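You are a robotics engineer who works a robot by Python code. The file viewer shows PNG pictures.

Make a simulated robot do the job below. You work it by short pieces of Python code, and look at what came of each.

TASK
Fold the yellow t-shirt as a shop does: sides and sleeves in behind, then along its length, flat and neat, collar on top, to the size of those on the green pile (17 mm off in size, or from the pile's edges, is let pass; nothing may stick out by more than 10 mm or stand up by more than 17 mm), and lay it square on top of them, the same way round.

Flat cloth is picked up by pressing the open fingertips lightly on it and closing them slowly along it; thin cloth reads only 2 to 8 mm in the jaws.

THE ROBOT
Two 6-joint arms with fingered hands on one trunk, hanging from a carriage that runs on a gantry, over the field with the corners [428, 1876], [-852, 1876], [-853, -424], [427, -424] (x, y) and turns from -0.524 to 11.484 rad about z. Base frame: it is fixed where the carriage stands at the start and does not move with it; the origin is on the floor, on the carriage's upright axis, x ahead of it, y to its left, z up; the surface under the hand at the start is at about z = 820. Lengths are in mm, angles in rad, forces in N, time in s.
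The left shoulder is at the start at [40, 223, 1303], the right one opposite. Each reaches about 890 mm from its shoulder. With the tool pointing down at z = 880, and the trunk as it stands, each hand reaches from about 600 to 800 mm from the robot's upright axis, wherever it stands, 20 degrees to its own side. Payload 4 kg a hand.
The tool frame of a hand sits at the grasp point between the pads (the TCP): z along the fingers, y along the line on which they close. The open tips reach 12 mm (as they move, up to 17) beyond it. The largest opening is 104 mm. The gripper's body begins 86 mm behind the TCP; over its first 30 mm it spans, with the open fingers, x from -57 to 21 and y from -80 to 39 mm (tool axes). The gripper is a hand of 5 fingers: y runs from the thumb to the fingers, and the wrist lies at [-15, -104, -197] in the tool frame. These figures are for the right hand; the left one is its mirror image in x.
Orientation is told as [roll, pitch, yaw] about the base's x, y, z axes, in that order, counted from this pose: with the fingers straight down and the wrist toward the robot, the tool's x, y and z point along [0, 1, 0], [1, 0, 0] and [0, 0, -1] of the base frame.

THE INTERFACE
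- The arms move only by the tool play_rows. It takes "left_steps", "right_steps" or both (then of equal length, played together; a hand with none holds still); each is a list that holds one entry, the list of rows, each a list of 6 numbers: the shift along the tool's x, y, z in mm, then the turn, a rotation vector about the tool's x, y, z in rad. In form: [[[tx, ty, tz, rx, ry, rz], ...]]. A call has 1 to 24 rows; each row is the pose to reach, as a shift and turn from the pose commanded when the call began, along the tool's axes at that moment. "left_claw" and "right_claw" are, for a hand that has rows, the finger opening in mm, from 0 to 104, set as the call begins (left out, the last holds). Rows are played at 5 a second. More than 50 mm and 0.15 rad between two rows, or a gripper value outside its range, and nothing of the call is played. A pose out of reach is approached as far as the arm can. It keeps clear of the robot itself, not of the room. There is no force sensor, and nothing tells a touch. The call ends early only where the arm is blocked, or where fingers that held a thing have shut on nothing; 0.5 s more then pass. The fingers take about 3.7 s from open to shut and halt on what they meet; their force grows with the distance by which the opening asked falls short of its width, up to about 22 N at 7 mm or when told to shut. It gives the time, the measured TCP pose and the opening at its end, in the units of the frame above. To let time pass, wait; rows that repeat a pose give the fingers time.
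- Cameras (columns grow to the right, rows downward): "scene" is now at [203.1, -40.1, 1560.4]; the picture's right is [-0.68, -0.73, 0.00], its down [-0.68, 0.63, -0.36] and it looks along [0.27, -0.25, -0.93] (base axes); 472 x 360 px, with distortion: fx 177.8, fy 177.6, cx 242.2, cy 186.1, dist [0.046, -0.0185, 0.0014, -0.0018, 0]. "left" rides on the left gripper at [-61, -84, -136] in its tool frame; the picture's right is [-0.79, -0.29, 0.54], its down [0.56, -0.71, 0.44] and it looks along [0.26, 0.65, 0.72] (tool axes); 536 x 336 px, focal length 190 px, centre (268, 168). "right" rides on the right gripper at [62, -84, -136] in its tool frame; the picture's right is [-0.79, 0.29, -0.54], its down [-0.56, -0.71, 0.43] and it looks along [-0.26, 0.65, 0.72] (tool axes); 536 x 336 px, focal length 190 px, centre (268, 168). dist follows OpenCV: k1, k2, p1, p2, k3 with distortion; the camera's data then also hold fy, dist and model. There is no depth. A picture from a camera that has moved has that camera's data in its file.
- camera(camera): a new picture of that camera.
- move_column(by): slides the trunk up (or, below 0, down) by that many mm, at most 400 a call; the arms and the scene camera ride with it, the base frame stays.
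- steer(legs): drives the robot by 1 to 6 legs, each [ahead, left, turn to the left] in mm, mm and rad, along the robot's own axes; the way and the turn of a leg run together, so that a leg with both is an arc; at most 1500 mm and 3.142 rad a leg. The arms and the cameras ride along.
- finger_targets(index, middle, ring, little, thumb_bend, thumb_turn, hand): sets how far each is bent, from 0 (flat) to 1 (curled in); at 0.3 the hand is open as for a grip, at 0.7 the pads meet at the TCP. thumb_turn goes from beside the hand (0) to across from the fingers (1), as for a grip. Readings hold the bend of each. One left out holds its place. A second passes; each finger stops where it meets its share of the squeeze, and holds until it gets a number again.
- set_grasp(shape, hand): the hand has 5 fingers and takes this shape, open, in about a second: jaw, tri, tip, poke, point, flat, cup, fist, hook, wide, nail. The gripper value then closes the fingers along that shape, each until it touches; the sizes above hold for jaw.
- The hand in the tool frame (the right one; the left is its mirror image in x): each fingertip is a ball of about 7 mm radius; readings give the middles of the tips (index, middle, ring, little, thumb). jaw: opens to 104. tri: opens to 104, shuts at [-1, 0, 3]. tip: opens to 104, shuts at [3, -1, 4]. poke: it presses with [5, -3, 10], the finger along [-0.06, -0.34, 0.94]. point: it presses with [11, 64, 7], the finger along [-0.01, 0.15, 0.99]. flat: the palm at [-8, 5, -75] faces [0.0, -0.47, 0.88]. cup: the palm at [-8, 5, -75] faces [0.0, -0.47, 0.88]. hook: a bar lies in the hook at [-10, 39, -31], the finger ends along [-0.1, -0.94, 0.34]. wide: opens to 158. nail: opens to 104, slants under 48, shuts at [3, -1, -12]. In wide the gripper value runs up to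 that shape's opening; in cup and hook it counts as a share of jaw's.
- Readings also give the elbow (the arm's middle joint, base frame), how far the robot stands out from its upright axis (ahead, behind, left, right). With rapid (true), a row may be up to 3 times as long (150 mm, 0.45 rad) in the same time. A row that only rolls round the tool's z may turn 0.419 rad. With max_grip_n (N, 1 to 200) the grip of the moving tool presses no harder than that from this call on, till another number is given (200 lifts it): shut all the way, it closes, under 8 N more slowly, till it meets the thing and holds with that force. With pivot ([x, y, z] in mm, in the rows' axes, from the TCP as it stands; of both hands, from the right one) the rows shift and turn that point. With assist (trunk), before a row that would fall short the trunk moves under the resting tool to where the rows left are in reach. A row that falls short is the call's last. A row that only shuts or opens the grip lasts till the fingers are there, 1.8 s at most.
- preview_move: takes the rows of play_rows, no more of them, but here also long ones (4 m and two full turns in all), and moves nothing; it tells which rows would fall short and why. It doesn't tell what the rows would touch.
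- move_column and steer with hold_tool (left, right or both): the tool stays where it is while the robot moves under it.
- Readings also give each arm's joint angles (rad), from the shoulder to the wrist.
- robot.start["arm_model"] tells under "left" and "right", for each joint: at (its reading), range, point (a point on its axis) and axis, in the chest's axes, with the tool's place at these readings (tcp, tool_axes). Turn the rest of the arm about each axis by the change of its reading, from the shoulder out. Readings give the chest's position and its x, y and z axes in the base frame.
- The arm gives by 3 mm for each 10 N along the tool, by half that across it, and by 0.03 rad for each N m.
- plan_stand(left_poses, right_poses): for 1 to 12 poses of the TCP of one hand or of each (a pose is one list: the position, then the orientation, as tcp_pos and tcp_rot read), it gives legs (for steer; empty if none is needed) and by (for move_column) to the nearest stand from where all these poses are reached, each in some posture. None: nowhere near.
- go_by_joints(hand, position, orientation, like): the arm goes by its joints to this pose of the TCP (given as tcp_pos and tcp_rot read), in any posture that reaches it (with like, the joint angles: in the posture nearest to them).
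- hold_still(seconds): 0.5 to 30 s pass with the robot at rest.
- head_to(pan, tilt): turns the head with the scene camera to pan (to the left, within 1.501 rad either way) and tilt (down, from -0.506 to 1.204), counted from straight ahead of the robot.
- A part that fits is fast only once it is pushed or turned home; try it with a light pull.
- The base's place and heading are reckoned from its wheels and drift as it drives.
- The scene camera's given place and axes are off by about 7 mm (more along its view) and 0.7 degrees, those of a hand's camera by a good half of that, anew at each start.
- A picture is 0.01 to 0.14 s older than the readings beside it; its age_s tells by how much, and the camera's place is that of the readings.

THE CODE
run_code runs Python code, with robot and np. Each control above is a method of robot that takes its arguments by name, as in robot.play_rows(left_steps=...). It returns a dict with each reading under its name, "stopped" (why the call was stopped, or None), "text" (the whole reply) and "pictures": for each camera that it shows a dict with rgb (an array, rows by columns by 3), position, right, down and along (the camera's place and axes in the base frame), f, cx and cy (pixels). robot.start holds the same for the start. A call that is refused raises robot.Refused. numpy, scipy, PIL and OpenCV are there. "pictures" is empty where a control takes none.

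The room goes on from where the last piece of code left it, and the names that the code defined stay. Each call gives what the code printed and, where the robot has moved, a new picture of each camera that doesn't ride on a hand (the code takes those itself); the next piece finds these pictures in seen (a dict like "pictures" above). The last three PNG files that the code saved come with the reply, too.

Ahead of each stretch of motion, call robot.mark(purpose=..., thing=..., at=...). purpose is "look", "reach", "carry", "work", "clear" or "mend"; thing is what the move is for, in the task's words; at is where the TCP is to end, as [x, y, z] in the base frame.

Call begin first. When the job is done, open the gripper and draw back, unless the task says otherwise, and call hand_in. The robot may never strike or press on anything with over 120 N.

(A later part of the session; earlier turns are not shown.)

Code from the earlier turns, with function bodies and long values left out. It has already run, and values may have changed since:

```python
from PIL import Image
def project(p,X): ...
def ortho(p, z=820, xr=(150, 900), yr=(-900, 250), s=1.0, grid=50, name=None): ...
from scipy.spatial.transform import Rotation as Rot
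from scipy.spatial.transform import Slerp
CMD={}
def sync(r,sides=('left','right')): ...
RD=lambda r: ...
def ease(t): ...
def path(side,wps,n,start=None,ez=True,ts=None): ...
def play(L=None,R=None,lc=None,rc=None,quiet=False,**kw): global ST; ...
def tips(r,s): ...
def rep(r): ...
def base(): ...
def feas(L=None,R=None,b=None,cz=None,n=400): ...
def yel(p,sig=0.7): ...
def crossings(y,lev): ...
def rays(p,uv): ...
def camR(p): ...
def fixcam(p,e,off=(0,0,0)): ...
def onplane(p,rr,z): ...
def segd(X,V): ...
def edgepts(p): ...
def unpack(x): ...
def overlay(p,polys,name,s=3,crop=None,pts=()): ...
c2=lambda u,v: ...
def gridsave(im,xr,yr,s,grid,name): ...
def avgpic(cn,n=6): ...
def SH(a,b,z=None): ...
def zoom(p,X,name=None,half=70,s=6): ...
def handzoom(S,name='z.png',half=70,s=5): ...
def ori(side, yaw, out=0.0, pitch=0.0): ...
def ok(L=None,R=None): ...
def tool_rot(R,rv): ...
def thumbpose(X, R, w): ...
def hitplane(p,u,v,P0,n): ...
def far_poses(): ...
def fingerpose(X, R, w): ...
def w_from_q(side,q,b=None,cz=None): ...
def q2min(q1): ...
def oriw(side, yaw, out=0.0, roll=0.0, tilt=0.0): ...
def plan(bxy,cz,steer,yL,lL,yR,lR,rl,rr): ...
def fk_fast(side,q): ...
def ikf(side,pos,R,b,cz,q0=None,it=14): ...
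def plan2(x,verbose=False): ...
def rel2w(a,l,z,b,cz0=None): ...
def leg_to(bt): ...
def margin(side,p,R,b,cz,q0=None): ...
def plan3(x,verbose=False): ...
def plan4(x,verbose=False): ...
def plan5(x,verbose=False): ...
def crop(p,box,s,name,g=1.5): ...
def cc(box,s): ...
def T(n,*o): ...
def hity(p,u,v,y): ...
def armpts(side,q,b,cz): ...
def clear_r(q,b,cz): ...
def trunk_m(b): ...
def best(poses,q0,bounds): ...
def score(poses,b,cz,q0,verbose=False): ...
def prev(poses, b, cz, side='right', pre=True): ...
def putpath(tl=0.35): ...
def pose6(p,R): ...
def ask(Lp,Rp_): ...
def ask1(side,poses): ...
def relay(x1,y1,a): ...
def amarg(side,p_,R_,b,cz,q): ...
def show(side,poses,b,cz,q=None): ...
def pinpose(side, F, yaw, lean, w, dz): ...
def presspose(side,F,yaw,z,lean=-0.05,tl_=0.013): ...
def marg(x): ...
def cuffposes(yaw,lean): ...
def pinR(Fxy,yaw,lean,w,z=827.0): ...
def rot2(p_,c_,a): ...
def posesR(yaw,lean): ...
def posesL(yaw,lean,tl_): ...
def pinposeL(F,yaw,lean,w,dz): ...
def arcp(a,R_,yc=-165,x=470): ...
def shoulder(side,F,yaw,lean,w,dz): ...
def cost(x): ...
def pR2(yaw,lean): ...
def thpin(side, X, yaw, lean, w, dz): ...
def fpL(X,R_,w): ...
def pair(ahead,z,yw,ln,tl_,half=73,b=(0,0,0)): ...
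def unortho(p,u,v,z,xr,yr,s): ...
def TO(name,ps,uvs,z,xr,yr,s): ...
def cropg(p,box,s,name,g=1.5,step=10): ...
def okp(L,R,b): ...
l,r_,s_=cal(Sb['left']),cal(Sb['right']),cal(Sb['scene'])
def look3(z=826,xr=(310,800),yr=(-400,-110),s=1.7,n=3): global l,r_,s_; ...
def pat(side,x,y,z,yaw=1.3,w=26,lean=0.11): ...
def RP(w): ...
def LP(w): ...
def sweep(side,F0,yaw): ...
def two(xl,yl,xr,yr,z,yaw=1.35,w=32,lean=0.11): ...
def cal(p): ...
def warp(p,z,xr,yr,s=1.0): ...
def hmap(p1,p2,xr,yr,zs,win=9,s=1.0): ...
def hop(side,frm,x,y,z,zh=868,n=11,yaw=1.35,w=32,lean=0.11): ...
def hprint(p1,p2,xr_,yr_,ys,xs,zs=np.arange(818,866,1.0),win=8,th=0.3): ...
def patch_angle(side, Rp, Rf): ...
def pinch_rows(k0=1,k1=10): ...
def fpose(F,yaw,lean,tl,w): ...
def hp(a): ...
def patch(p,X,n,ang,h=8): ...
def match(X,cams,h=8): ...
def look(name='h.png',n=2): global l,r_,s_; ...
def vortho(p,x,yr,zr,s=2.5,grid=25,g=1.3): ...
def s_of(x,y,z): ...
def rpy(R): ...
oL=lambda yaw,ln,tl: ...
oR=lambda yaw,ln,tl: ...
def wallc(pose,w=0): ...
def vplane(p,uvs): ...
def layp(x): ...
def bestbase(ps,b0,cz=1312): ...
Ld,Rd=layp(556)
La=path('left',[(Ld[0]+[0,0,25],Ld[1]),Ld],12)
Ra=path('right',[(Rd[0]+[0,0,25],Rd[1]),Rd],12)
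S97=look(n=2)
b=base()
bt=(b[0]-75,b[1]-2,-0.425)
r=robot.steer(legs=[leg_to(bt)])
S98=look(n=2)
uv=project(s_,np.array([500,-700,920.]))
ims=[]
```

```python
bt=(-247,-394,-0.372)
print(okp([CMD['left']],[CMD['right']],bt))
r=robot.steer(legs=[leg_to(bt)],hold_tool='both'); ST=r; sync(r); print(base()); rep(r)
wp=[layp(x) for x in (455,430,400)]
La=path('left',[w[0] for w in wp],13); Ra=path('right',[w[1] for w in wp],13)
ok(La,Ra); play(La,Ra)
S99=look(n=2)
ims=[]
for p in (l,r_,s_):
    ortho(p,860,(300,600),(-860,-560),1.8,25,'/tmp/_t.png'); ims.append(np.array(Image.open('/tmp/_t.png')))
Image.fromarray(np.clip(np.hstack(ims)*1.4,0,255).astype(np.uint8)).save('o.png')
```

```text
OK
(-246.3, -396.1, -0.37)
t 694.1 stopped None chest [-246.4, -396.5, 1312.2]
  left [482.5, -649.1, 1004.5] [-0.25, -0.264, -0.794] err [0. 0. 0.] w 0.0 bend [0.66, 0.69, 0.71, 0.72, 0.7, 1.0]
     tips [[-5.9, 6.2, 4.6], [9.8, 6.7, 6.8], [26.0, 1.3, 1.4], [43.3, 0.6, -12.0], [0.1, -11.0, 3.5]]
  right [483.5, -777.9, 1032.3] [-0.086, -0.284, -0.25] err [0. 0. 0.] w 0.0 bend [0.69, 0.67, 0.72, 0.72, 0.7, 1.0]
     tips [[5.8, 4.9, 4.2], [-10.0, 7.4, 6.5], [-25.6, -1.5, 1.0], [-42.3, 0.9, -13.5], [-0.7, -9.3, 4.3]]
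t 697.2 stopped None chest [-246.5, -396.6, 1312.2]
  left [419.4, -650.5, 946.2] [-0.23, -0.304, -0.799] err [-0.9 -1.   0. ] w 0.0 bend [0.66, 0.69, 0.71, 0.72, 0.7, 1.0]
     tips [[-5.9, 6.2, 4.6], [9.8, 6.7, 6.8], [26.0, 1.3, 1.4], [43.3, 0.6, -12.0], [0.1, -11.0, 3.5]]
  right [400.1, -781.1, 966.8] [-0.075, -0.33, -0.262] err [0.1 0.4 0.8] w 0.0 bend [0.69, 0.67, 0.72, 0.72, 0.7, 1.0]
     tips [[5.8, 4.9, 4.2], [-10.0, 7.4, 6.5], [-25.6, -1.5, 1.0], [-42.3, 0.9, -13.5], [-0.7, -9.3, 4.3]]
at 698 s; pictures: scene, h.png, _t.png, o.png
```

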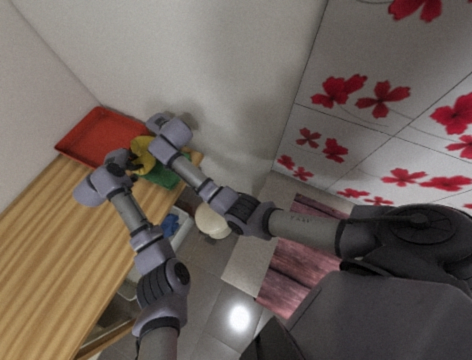

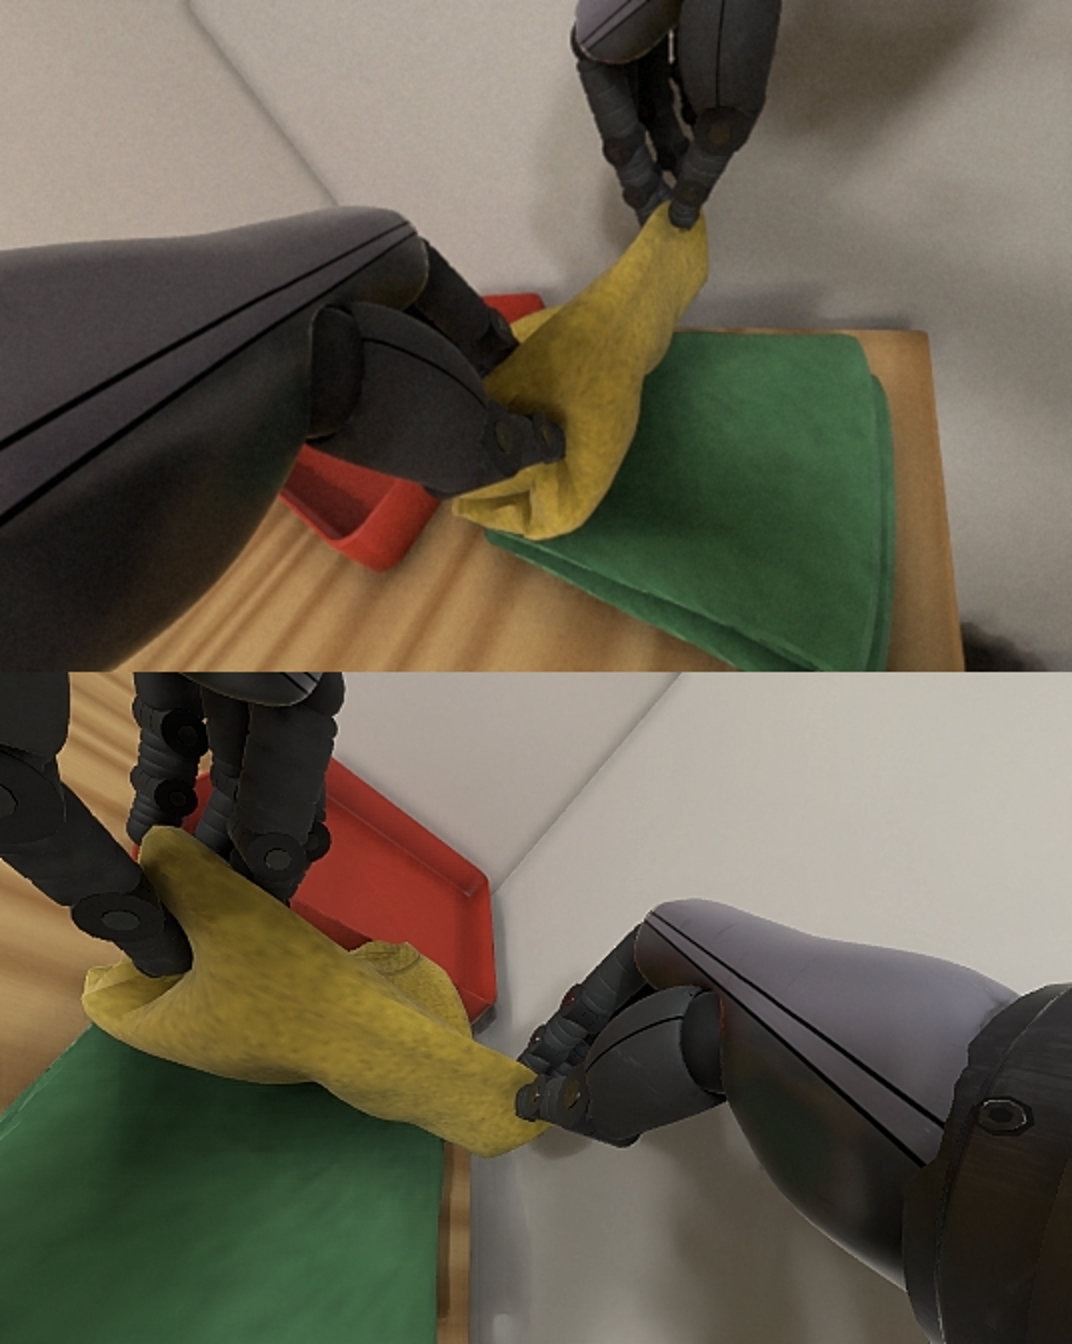

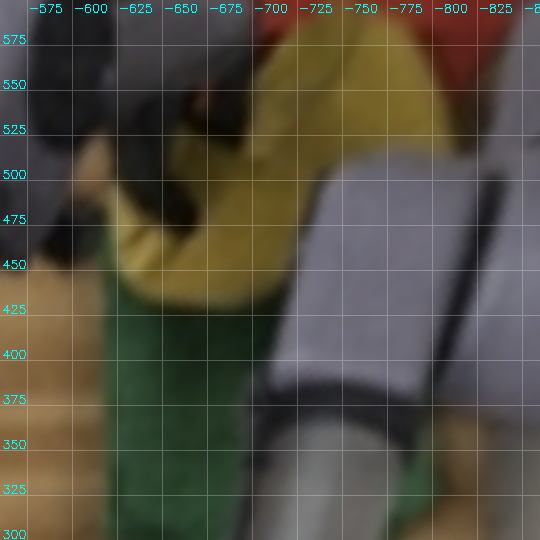

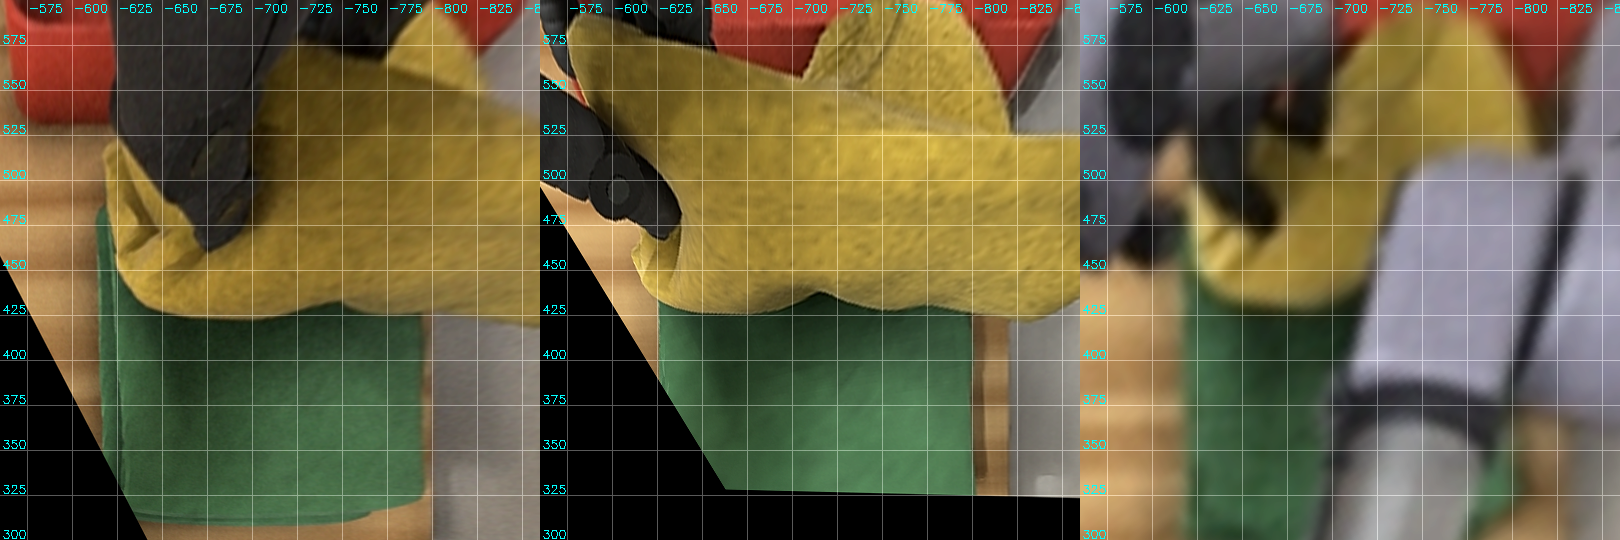

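```python
bt=(-307,-391,-0.38)
print(okp([CMD['left']],[CMD['right']],bt))
r=robot.steer(legs=[leg_to(bt)],hold_tool='both'); ST=r; sync(r); print(base())
wp=[layp(x) for x in (372,348,331)]
La=path('left',[w[0] for w in wp],13); Ra=path('right',[w[1] for w in wp],13)
ok(La,Ra); play(La,Ra)
S100=look(n=3)
def o3(z,xr=(280,600),yr=(-860,-570),s=1.85,g=1.4,name='o.png'):
    ims=[]
    for p in (l,r_,s_):
        ortho(p,z,xr,yr,s,25,'/tmp/_t.png'); ims.append(np.array(Image.open('/tmp/_t.png')))
    Image.fromarray(np.clip(np.hstack(ims)*g,0,255).astype(np.uint8)).save(name)
    print('cams',np.round(l['position']),np.round(r_['position']),np.round(s_['position']))
o3(868)
```

```text
OK
(-303.9, -395.3, -0.385)
t 706.7 stopped None chest [-306.3, -391.5, 1312.4]
  left [364.5, -651.6, 882.4] [-0.216, -0.337, -0.796] err [ 4.5 -0.8  6.9] w 0.0 bend [0.66, 0.69, 0.71, 0.72, 0.7, 1.0]
     tips [[-5.9, 6.2, 4.6], [10.3, 7.4, 4.8], [26.0, 1.3, 1.4], [43.3, 0.6, -12.0], [0.1, -11.0, 3.5]]
  right [333.1, -782.9, 884.8] [-0.082, -0.351, -0.257] err [ 2.1 -0.1  2.3] w 0.0 bend [0.69, 0.67, 0.72, 0.72, 0.7, 1.0]
     tips [[5.8, 4.9, 4.2], [-10.3, 5.6, 7.1], [-25.6, -1.5, 1.0], [-42.3, 0.9, -13.5], [-0.7, -9.3, 4.3]]
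cams [ 262. -588.  982.] [ 229. -678.  977.] [-143. -507. 1563.]
at 707 s; pictures: scene, h.png, _t.png, o.png
```

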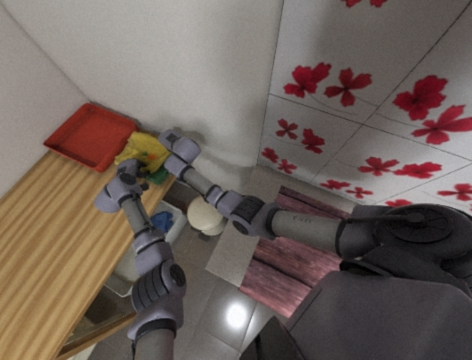

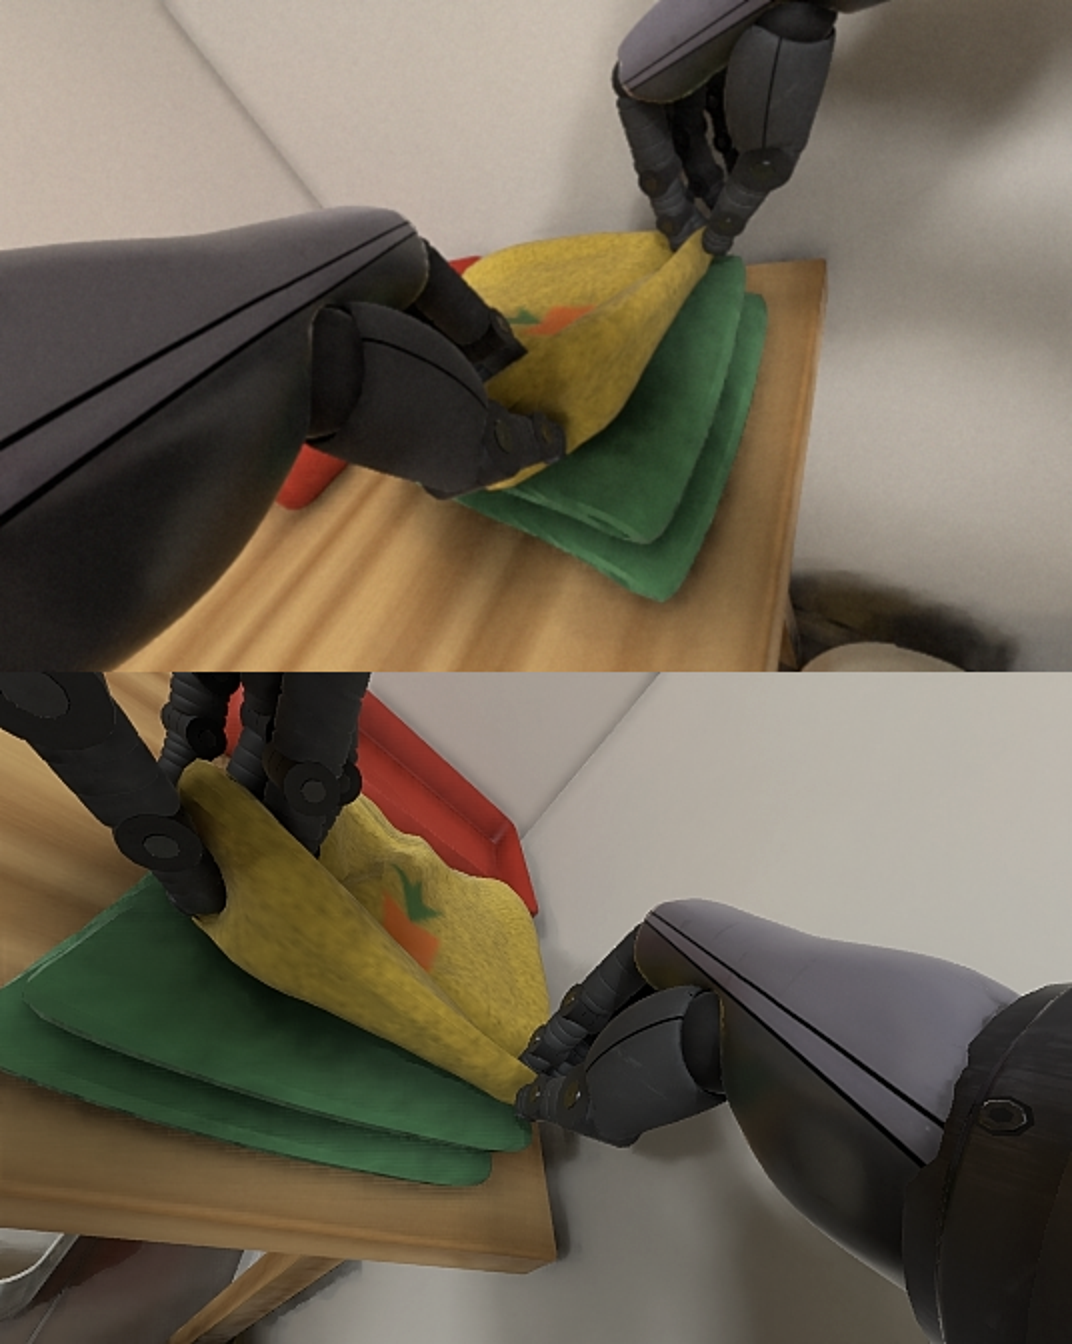

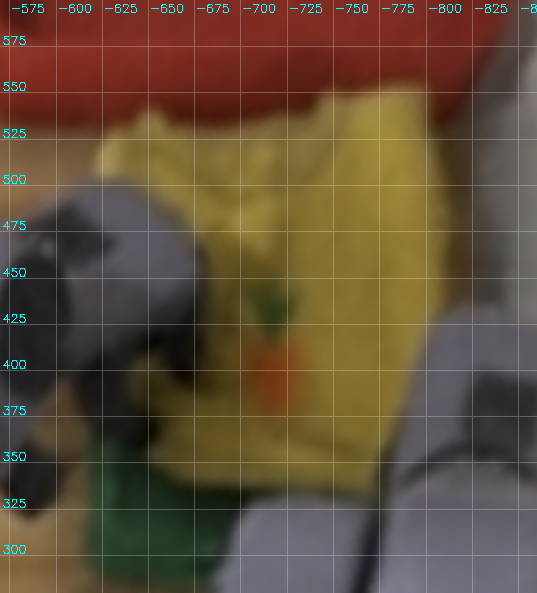

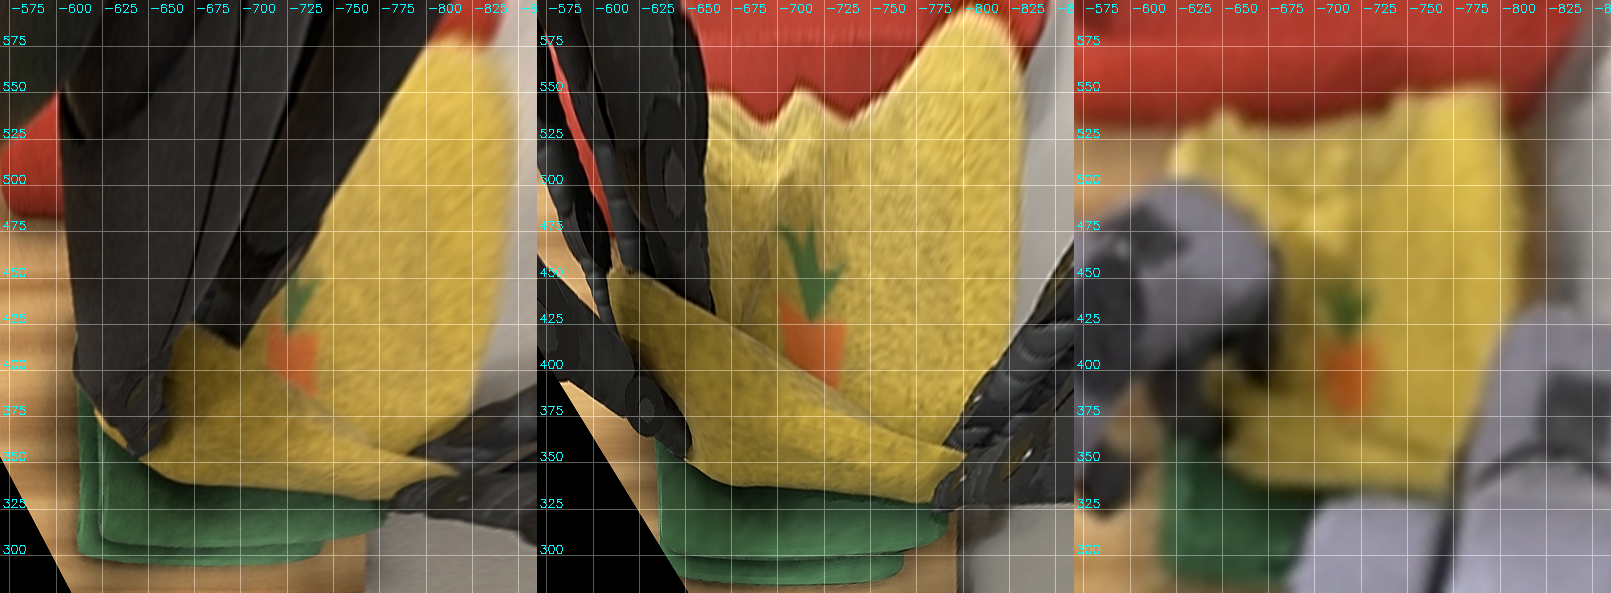

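```python
hprint(l,r_,(330,570),(-830,-690),range(-705,-816,-10),range(550,345,-15),zs=np.arange(845,900,1.0),win=7,th=0.3)
S100['scene']=avgpic('scene',6); s_=cal(S100['scene'])
uv=project(s_,np.array([440,-715,868.])); cropg(S100['scene'],(int(uv[0])-45,int(uv[1])-40,int(uv[0])+45,int(uv[1])+40),12,'s.png',1.5)
cropg(S100['right'],(140,40,300,220),6,'a.png',1.4)
print(np.round(tips(ST,'left'))); print(np.round(tips(ST,'right')))
```

```text
x\y   -705  -715  -725  -735  -745  -755  -765  -775  -785  -795  -805  -815
 550   894   894   894   854     .   883   882   881     .     .     .     .
 535     .     .   845   845   884   884   884   883   882     .     .   868
 520     .     .     .   886   885   885   885   884   884     .     .   861
 505   872     .     .   887   887   886   886   886     .   880   880   879
 490   873   872     .   845   845   887   887     .   870   882   882   881
 475   890     .   893   892   890   889     .     .     .   898   883   883
 460     .     .   894   893   863     .     .     .     .     .   884   884
 445     .     .   856   856     .     .     .     .   899   899   884   884
 430     .     .   878   877   877     .   848     .     .     .     .     .
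 415   879   879   878   878     .     .     .     .     .     .     .   871
 400   849   879   878     .     .     .     .     .     .     .     .     .
 385   851     .     .     .   879   861   879   879   883   883     .   894
 370     .     .     .     .   872     .   884   886     .     .     .   894
 355   866   865   864   863   862   861   858   899   882     .     .     .
[[ 365. -661.  881.]
 [ 377. -652.  878.]
 [ 385. -637.  876.]
 [ 396. -620.  885.]
 [ 358. -645.  876.]]
[[ 340. -779.  882.]
 [ 338. -795.  881.]
 [ 325. -807.  885.]
 [ 318. -821.  901.]
 [ 326. -782.  878.]]
at 712 s; pictures: s.png, a.png
```

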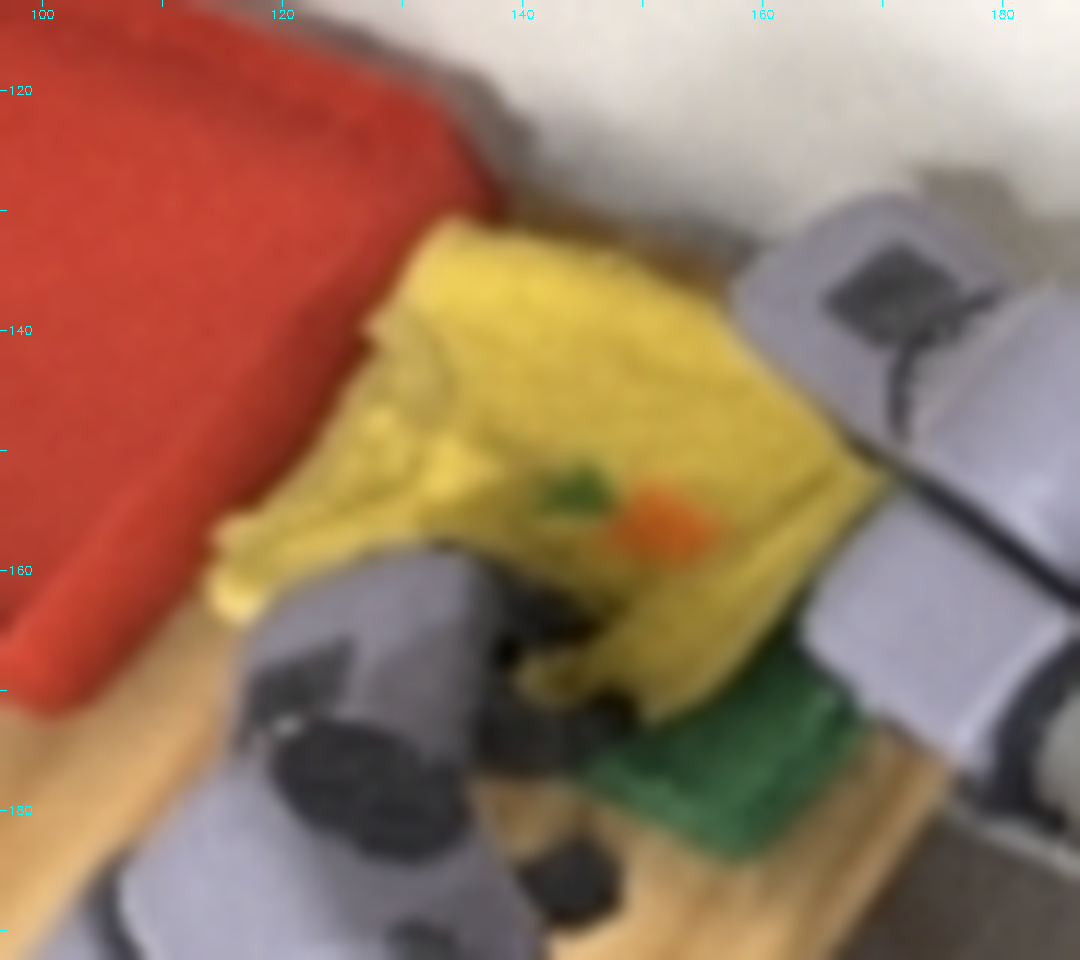

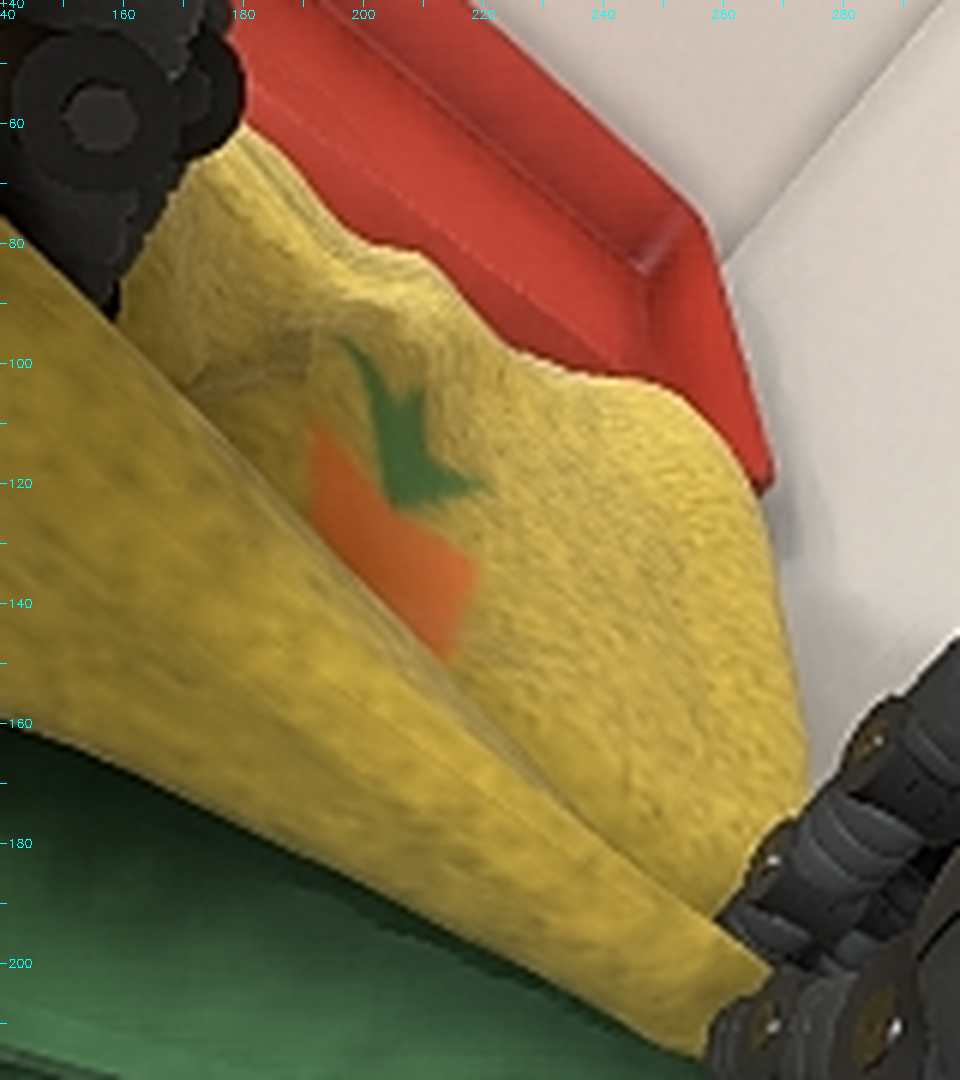

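```python
def pitch(R_,a): return Rot.from_euler('y',-a).as_matrix()@R_
RL0,RR0=CMD['left'][1],CMD['right'][1]
for aL,aR in [(0.3,0.25),(0.45,0.35),(0.6,0.45)]:
    fl=(np.array([356,-651,879.]),pitch(RL0,aL)); fr=(np.array([321,-783,874.]),pitch(RR0,aR))
    print(aL,aR,np.round(fl[1][:,2],2),np.round(fr[1][:,2],2),'wall',wallc(fr),wallc(fr,36),feas([fl],[fr],n=120))
    show('left',[fl],base(),1312); show('right',[fr],base(),1312)
    b,m=bestbase([(fl,fr),(CMD['left'],CMD['right'])],(-330,-391,-0.38)); print('  best',b,m,okp([fl],[fr],b)[:150],okp([CMD['left']],[CMD['right']],b)[:100])
```

```text
0.3 0.25 [ 0.33 -0.38 -0.86] [ 0.53 -0.16 -0.83] wall 20 18 left hand would fall short: row 1 (row 1: the arm would meet the robot's body; short by 2.0 mm and 0.087 rad; another po
l [ 356. -651.  879.] [ 0.53 -0.31  0.    1.07  0.35 -0.57 -0.71] m -20 lim 0 elb [ -44. -374. 1046.] wr [ 246. -496.  997.]
r [ 321. -783.  874.] [ 0.48 -0.24  0.    0.98 -0.39 -0.24  0.18] m 1 lim 0 elb [-153. -610. 1029.] wr [ 129. -740.  980.]
  best (-323, -384, np.float64(-0.361)) -2.3 OK OK
0.45 0.35 [ 0.46 -0.38 -0.81] [ 0.61 -0.16 -0.78] wall 20 18 left hand would fall short: row 1 (row 1: the arm would meet the robot's body; short by 3.0 mm and 0.244 rad; another po
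l [ 356. -651.  879.] [ 0.48 -0.32  0.    1.11  0.43 -0.46 -0.91] m -32 lim 0 elb [ -58. -372. 1038.] wr [ 230. -496.  980.]
r [ 321. -783.  874.] [ 0.46 -0.21  0.    0.92 -0.61 -0.07  0.45] m -29 lim 5 elb [-161. -616. 1023.] wr [ 119. -741.  962.]
  best (-306, -301, np.float64(-0.49)) -11.5 left hand would fall short: row 1 (row 1: the arm would meet the robot's body; short by 11.0 mm and 0.122 rad; another posture of the arm reaches the  OK
0.6 0.45 [ 0.57 -0.38 -0.73] [ 0.68 -0.16 -0.71] wall 20 18 left hand would fall short: row 1 (row 1: the arm would meet the robot's body; short by 3.0 mm and 0.384 rad; another po | right hand would fall short: row 1 (row 1: the arm can't take that pose from this posture; short by 3.0 mm and 0.122 rad
l [ 356. -651.  879.] [ 0.45 -0.32  0.    1.13  0.62 -0.36 -1.19] m -37 lim 0 elb [ -68. -368. 1031.] wr [ 216. -496.  960.]
r [ 321. -783.  874.] [ 0.44 -0.22  0.    0.94 -0.21  0.04  0.07] m -57 lim 5 elb [-163. -610. 1022.] wr [ 112. -739.  940.]
  best (-318, -394, np.float64(-0.364)) -41.1 left hand would fall short: row 1 (row 1: the arm would meet the robot's body; short by 9.0 mm and 0.332 rad; another posture of the arm reaches the l OK
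at 712 s; pictures: scene
```

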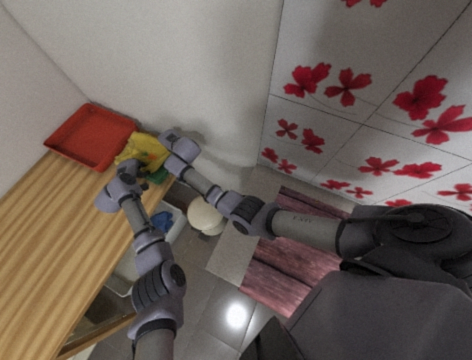

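```python
fl=(np.array([356,-650.5,887.]),pitch(RL0,0.1)); fr=(np.array([322,-783,884.]),pitch(RR0,0.05))
La=path('left',[(np.array([361,-651,885.]),pitch(RL0,0.04)),fl],6,ts=[0,0.4,1]); Ra=path('right',[(np.array([330,-783,885.]),RR0),fr],6,ts=[0,0.4,1])
ok(La,Ra); play(La,Ra)
S101=look(n=3); o3(876)
```

```text
t 713.8 stopped None chest [-307.0, -391.4, 1312.2]
  left [356.1, -651.5, 887.2] [-0.145, -0.391, -0.824] err [ 0.1 -1.   0.2] w 0.0 bend [0.66, 0.69, 0.71, 0.72, 0.7, 1.0]
     tips [[-5.9, 6.2, 4.6], [10.3, 7.4, 4.8], [26.0, 1.3, 1.4], [43.3, 0.6, -12.0], [0.1, -11.0, 3.5]]
  right [323.0, -783.0, 885.6] [-0.07, -0.398, -0.262] err [1.  0.  1.6] w 0.0 bend [0.69, 0.67, 0.72, 0.72, 0.7, 1.0]
     tips [[5.8, 4.9, 4.2], [-10.3, 5.6, 7.1], [-25.6, -1.5, 1.0], [-42.3, 0.9, -13.5], [-0.7, -9.3, 4.3]]
cams [ 246. -588.  978.] [ 214. -678.  973.] [-143. -507. 1563.]
at 714 s; pictures: scene, h.png, _t.png, o.png
```

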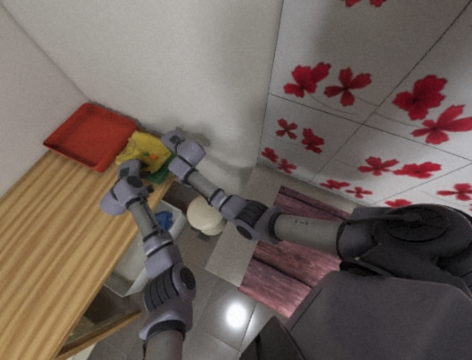

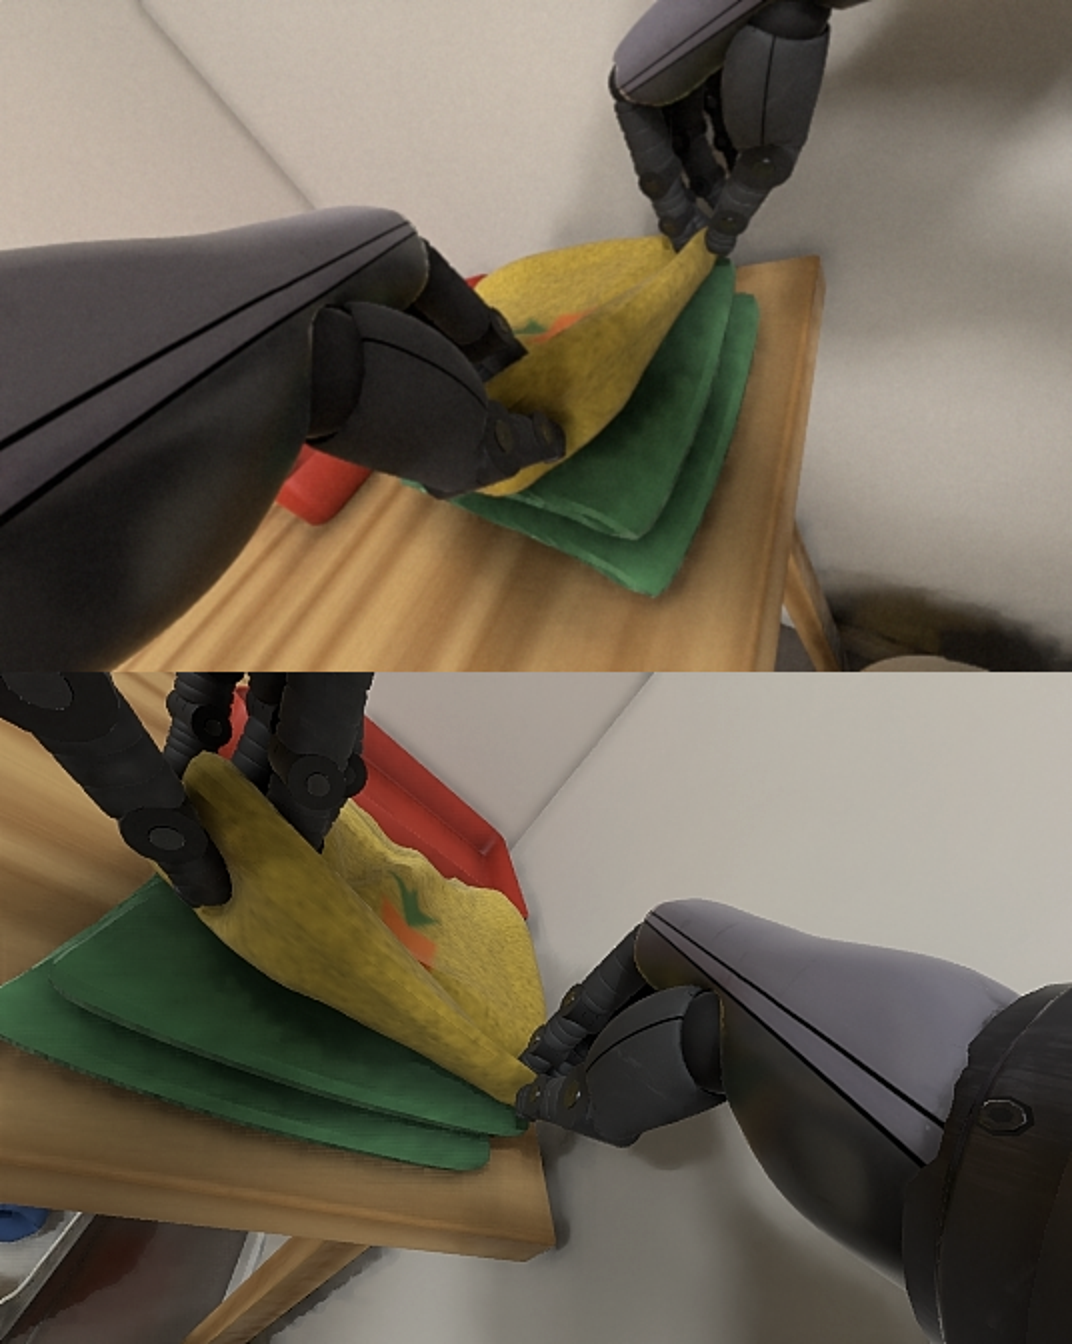

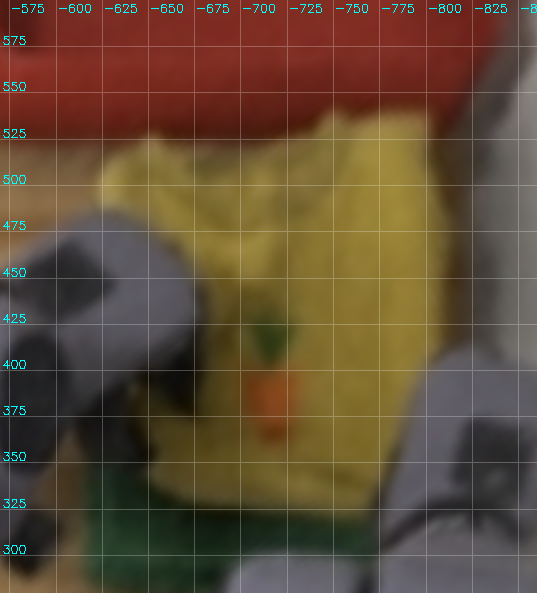

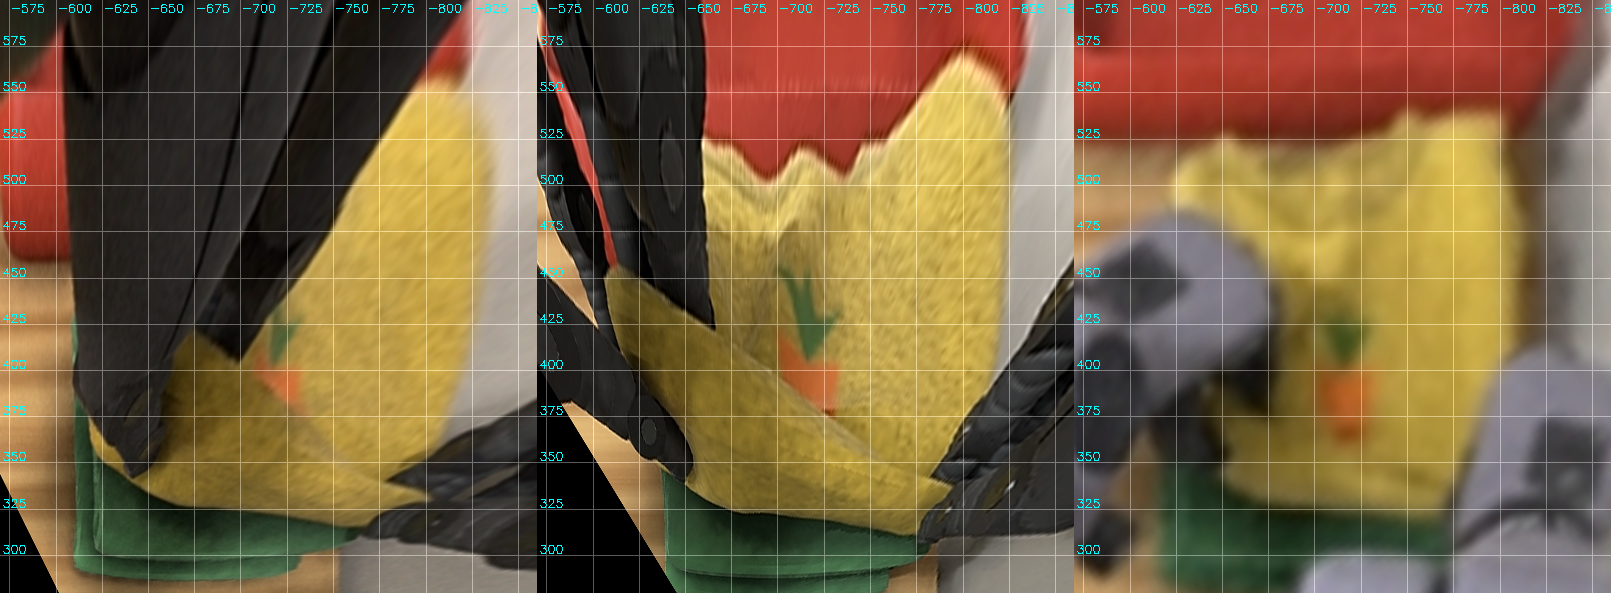

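```python
robot.mark(purpose='work',thing='yellow t-shirt fold edge',at=[318,-640,872])
def slerp1(Ra_,Rb_,a): return Slerp([0,1],Rot.from_matrix(np.array([Ra_,Rb_])))([a]).as_matrix()[0]
FL0=CMD['left'][0]+CMD['left'][1]@np.array([0,7.3,4.0]); FR0=CMD['right'][0]+CMD['right'][1]@np.array([0,7.3,4.0])
RL1=oL(-0.92,0.15,0.17); RR1=oR(-0.36,-0.02,0.17); wO=36
La=[];Ra=[]
for k in range(1,10):
    a=ease(np.array([k/9]))[0]; w=min(5.3*k,wO)
    La.append(fingerpose(FL0+np.array([4,0,9])*a,slerp1(CMD['left'][1],RL1,a),w))
    Ra.append(fingerpose(FR0+np.array([-3*min(k/2,1)+5*a,1*a,12*a*a]),slerp1(CMD['right'][1],RR1,a),w))
print(np.round(FL0),np.round(FR0),wallc(Ra[-1],wO)); show('left',[La[-1]],base(),1312); show('right',[Ra[-1]],base(),1312)
print(feas(La,Ra))
```

```text
[ 361. -657.  886.] [ 330. -785.  883.] 18
l [ 350. -636.  895.] [ 0.74 -0.27  0.    0.94  0.26 -0.99 -0.45] m 24 lim 0 elb [   9. -381. 1087.] wr [ 303. -501. 1067.]
r [ 308. -775.  895.] [ 0.63 -0.28  0.    1.02 -0.36 -0.86  0.16] m 9 lim 0 elb [-111. -611. 1063.] wr [ 176. -738. 1072.]
every row is in reach
at 714 s; pictures: scene
```

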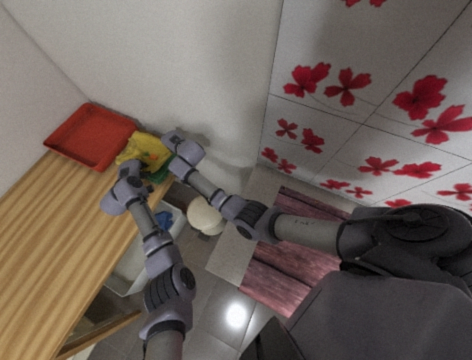

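```python
play(La,Ra,lc=wO,rc=wO)
S102=look(n=3); o3(876)
print(np.round(tips(ST,'left'))); print(np.round(tips(ST,'right')))
hprint(l,r_,(300,560),(-830,-620),range(-640,-816,-10),range(400,305,-8),zs=np.arange(845,925,1.0),win=4.5,th=0.45)
```

```text
t 716.2 stopped None chest [-307.2, -391.4, 1312.2]
  left [349.7, -636.3, 894.7] [-0.15, -0.171, -0.916] err [-0.4 -0.1 -0.1] w 36.7 bend [0.56, 0.56, 0.56, 0.56, 0.56, 1.0]
     tips [[-8.1, 24.8, 4.1], [10.1, 24.4, 3.4], [27.2, 24.8, -0.2], [48.7, 26.0, -11.5], [0.4, -25.8, 2.9]]
  right [307.7, -774.7, 894.8] [-0.019, -0.171, -0.363] err [-0.3  0.6  0. ] w 37.1 bend [0.56, 0.56, 0.56, 0.56, 0.55, 1.0]
     tips [[8.5, 24.4, 3.9], [-9.8, 25.2, 3.9], [-27.9, 25.7, -0.1], [-49.2, 25.6, -11.4], [0.0, -25.0, 3.5]]
cams [ 260. -581. 1010.] [ 228. -674. 1013.] [-143. -507. 1563.]
[[ 358. -661.  896.]
 [ 372. -650.  894.]
 [ 386. -640.  895.]
 [ 404. -626.  903.]
 [ 334. -617.  887.]]
[[ 334. -776.  895.]
 [ 328. -793.  895.]
 [ 321. -810.  900.]
 [ 312. -829.  911.]
 [ 285. -766.  887.]]
x\y   -640  -650  -660  -670  -680  -690  -700  -710  -720  -730  -740  -750  -760  -770  -780  -790  -800  -810
 400     .   912     .   909   908     .     .     .     .   873   873   875   878   883   884   884     .     .
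 392     .   906     .   877   877     .     .     .     .   873   873   877     .   882   884   885     .     .
 384   897   899     .     .     .     .     .   853   856   873   873   878   880   881   881     .     .     .
 376   893   896     .     .     .   871     .   900     .   873   876   880   880   880   880   890     .     .
 368   923   888     .   898     .     .   919     .   875   875   877   880   879   879   881   881     .     .
 360     .   889   888   888   899   879   878   876   874   875   877   879   878   877   882     .     .     .
 352     .   890   888   888   898   878   877   875   875   876   876   877   877   877   897   896     .     .
 344     .   924   891   889   882   878   852     .   875   876   876   876   876   876   883   900   900     .
 336     .   868   894   891   845   845   851     .   880   880   878   877   877   876   883   882   882   864
 328   872   870   868   861   854   852   850   886   883   882   879   878   877   876   884   882   881   876
 320   845   868   867   865   862   862   864   862   860   856   856   874   874   873   868   865     .     .
 312   848   845   870   880   867   866   867   865   864   861   861   861   861   860   868   867     .     .
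at 716 s; pictures: scene, h.png, _t.png, o.png
```

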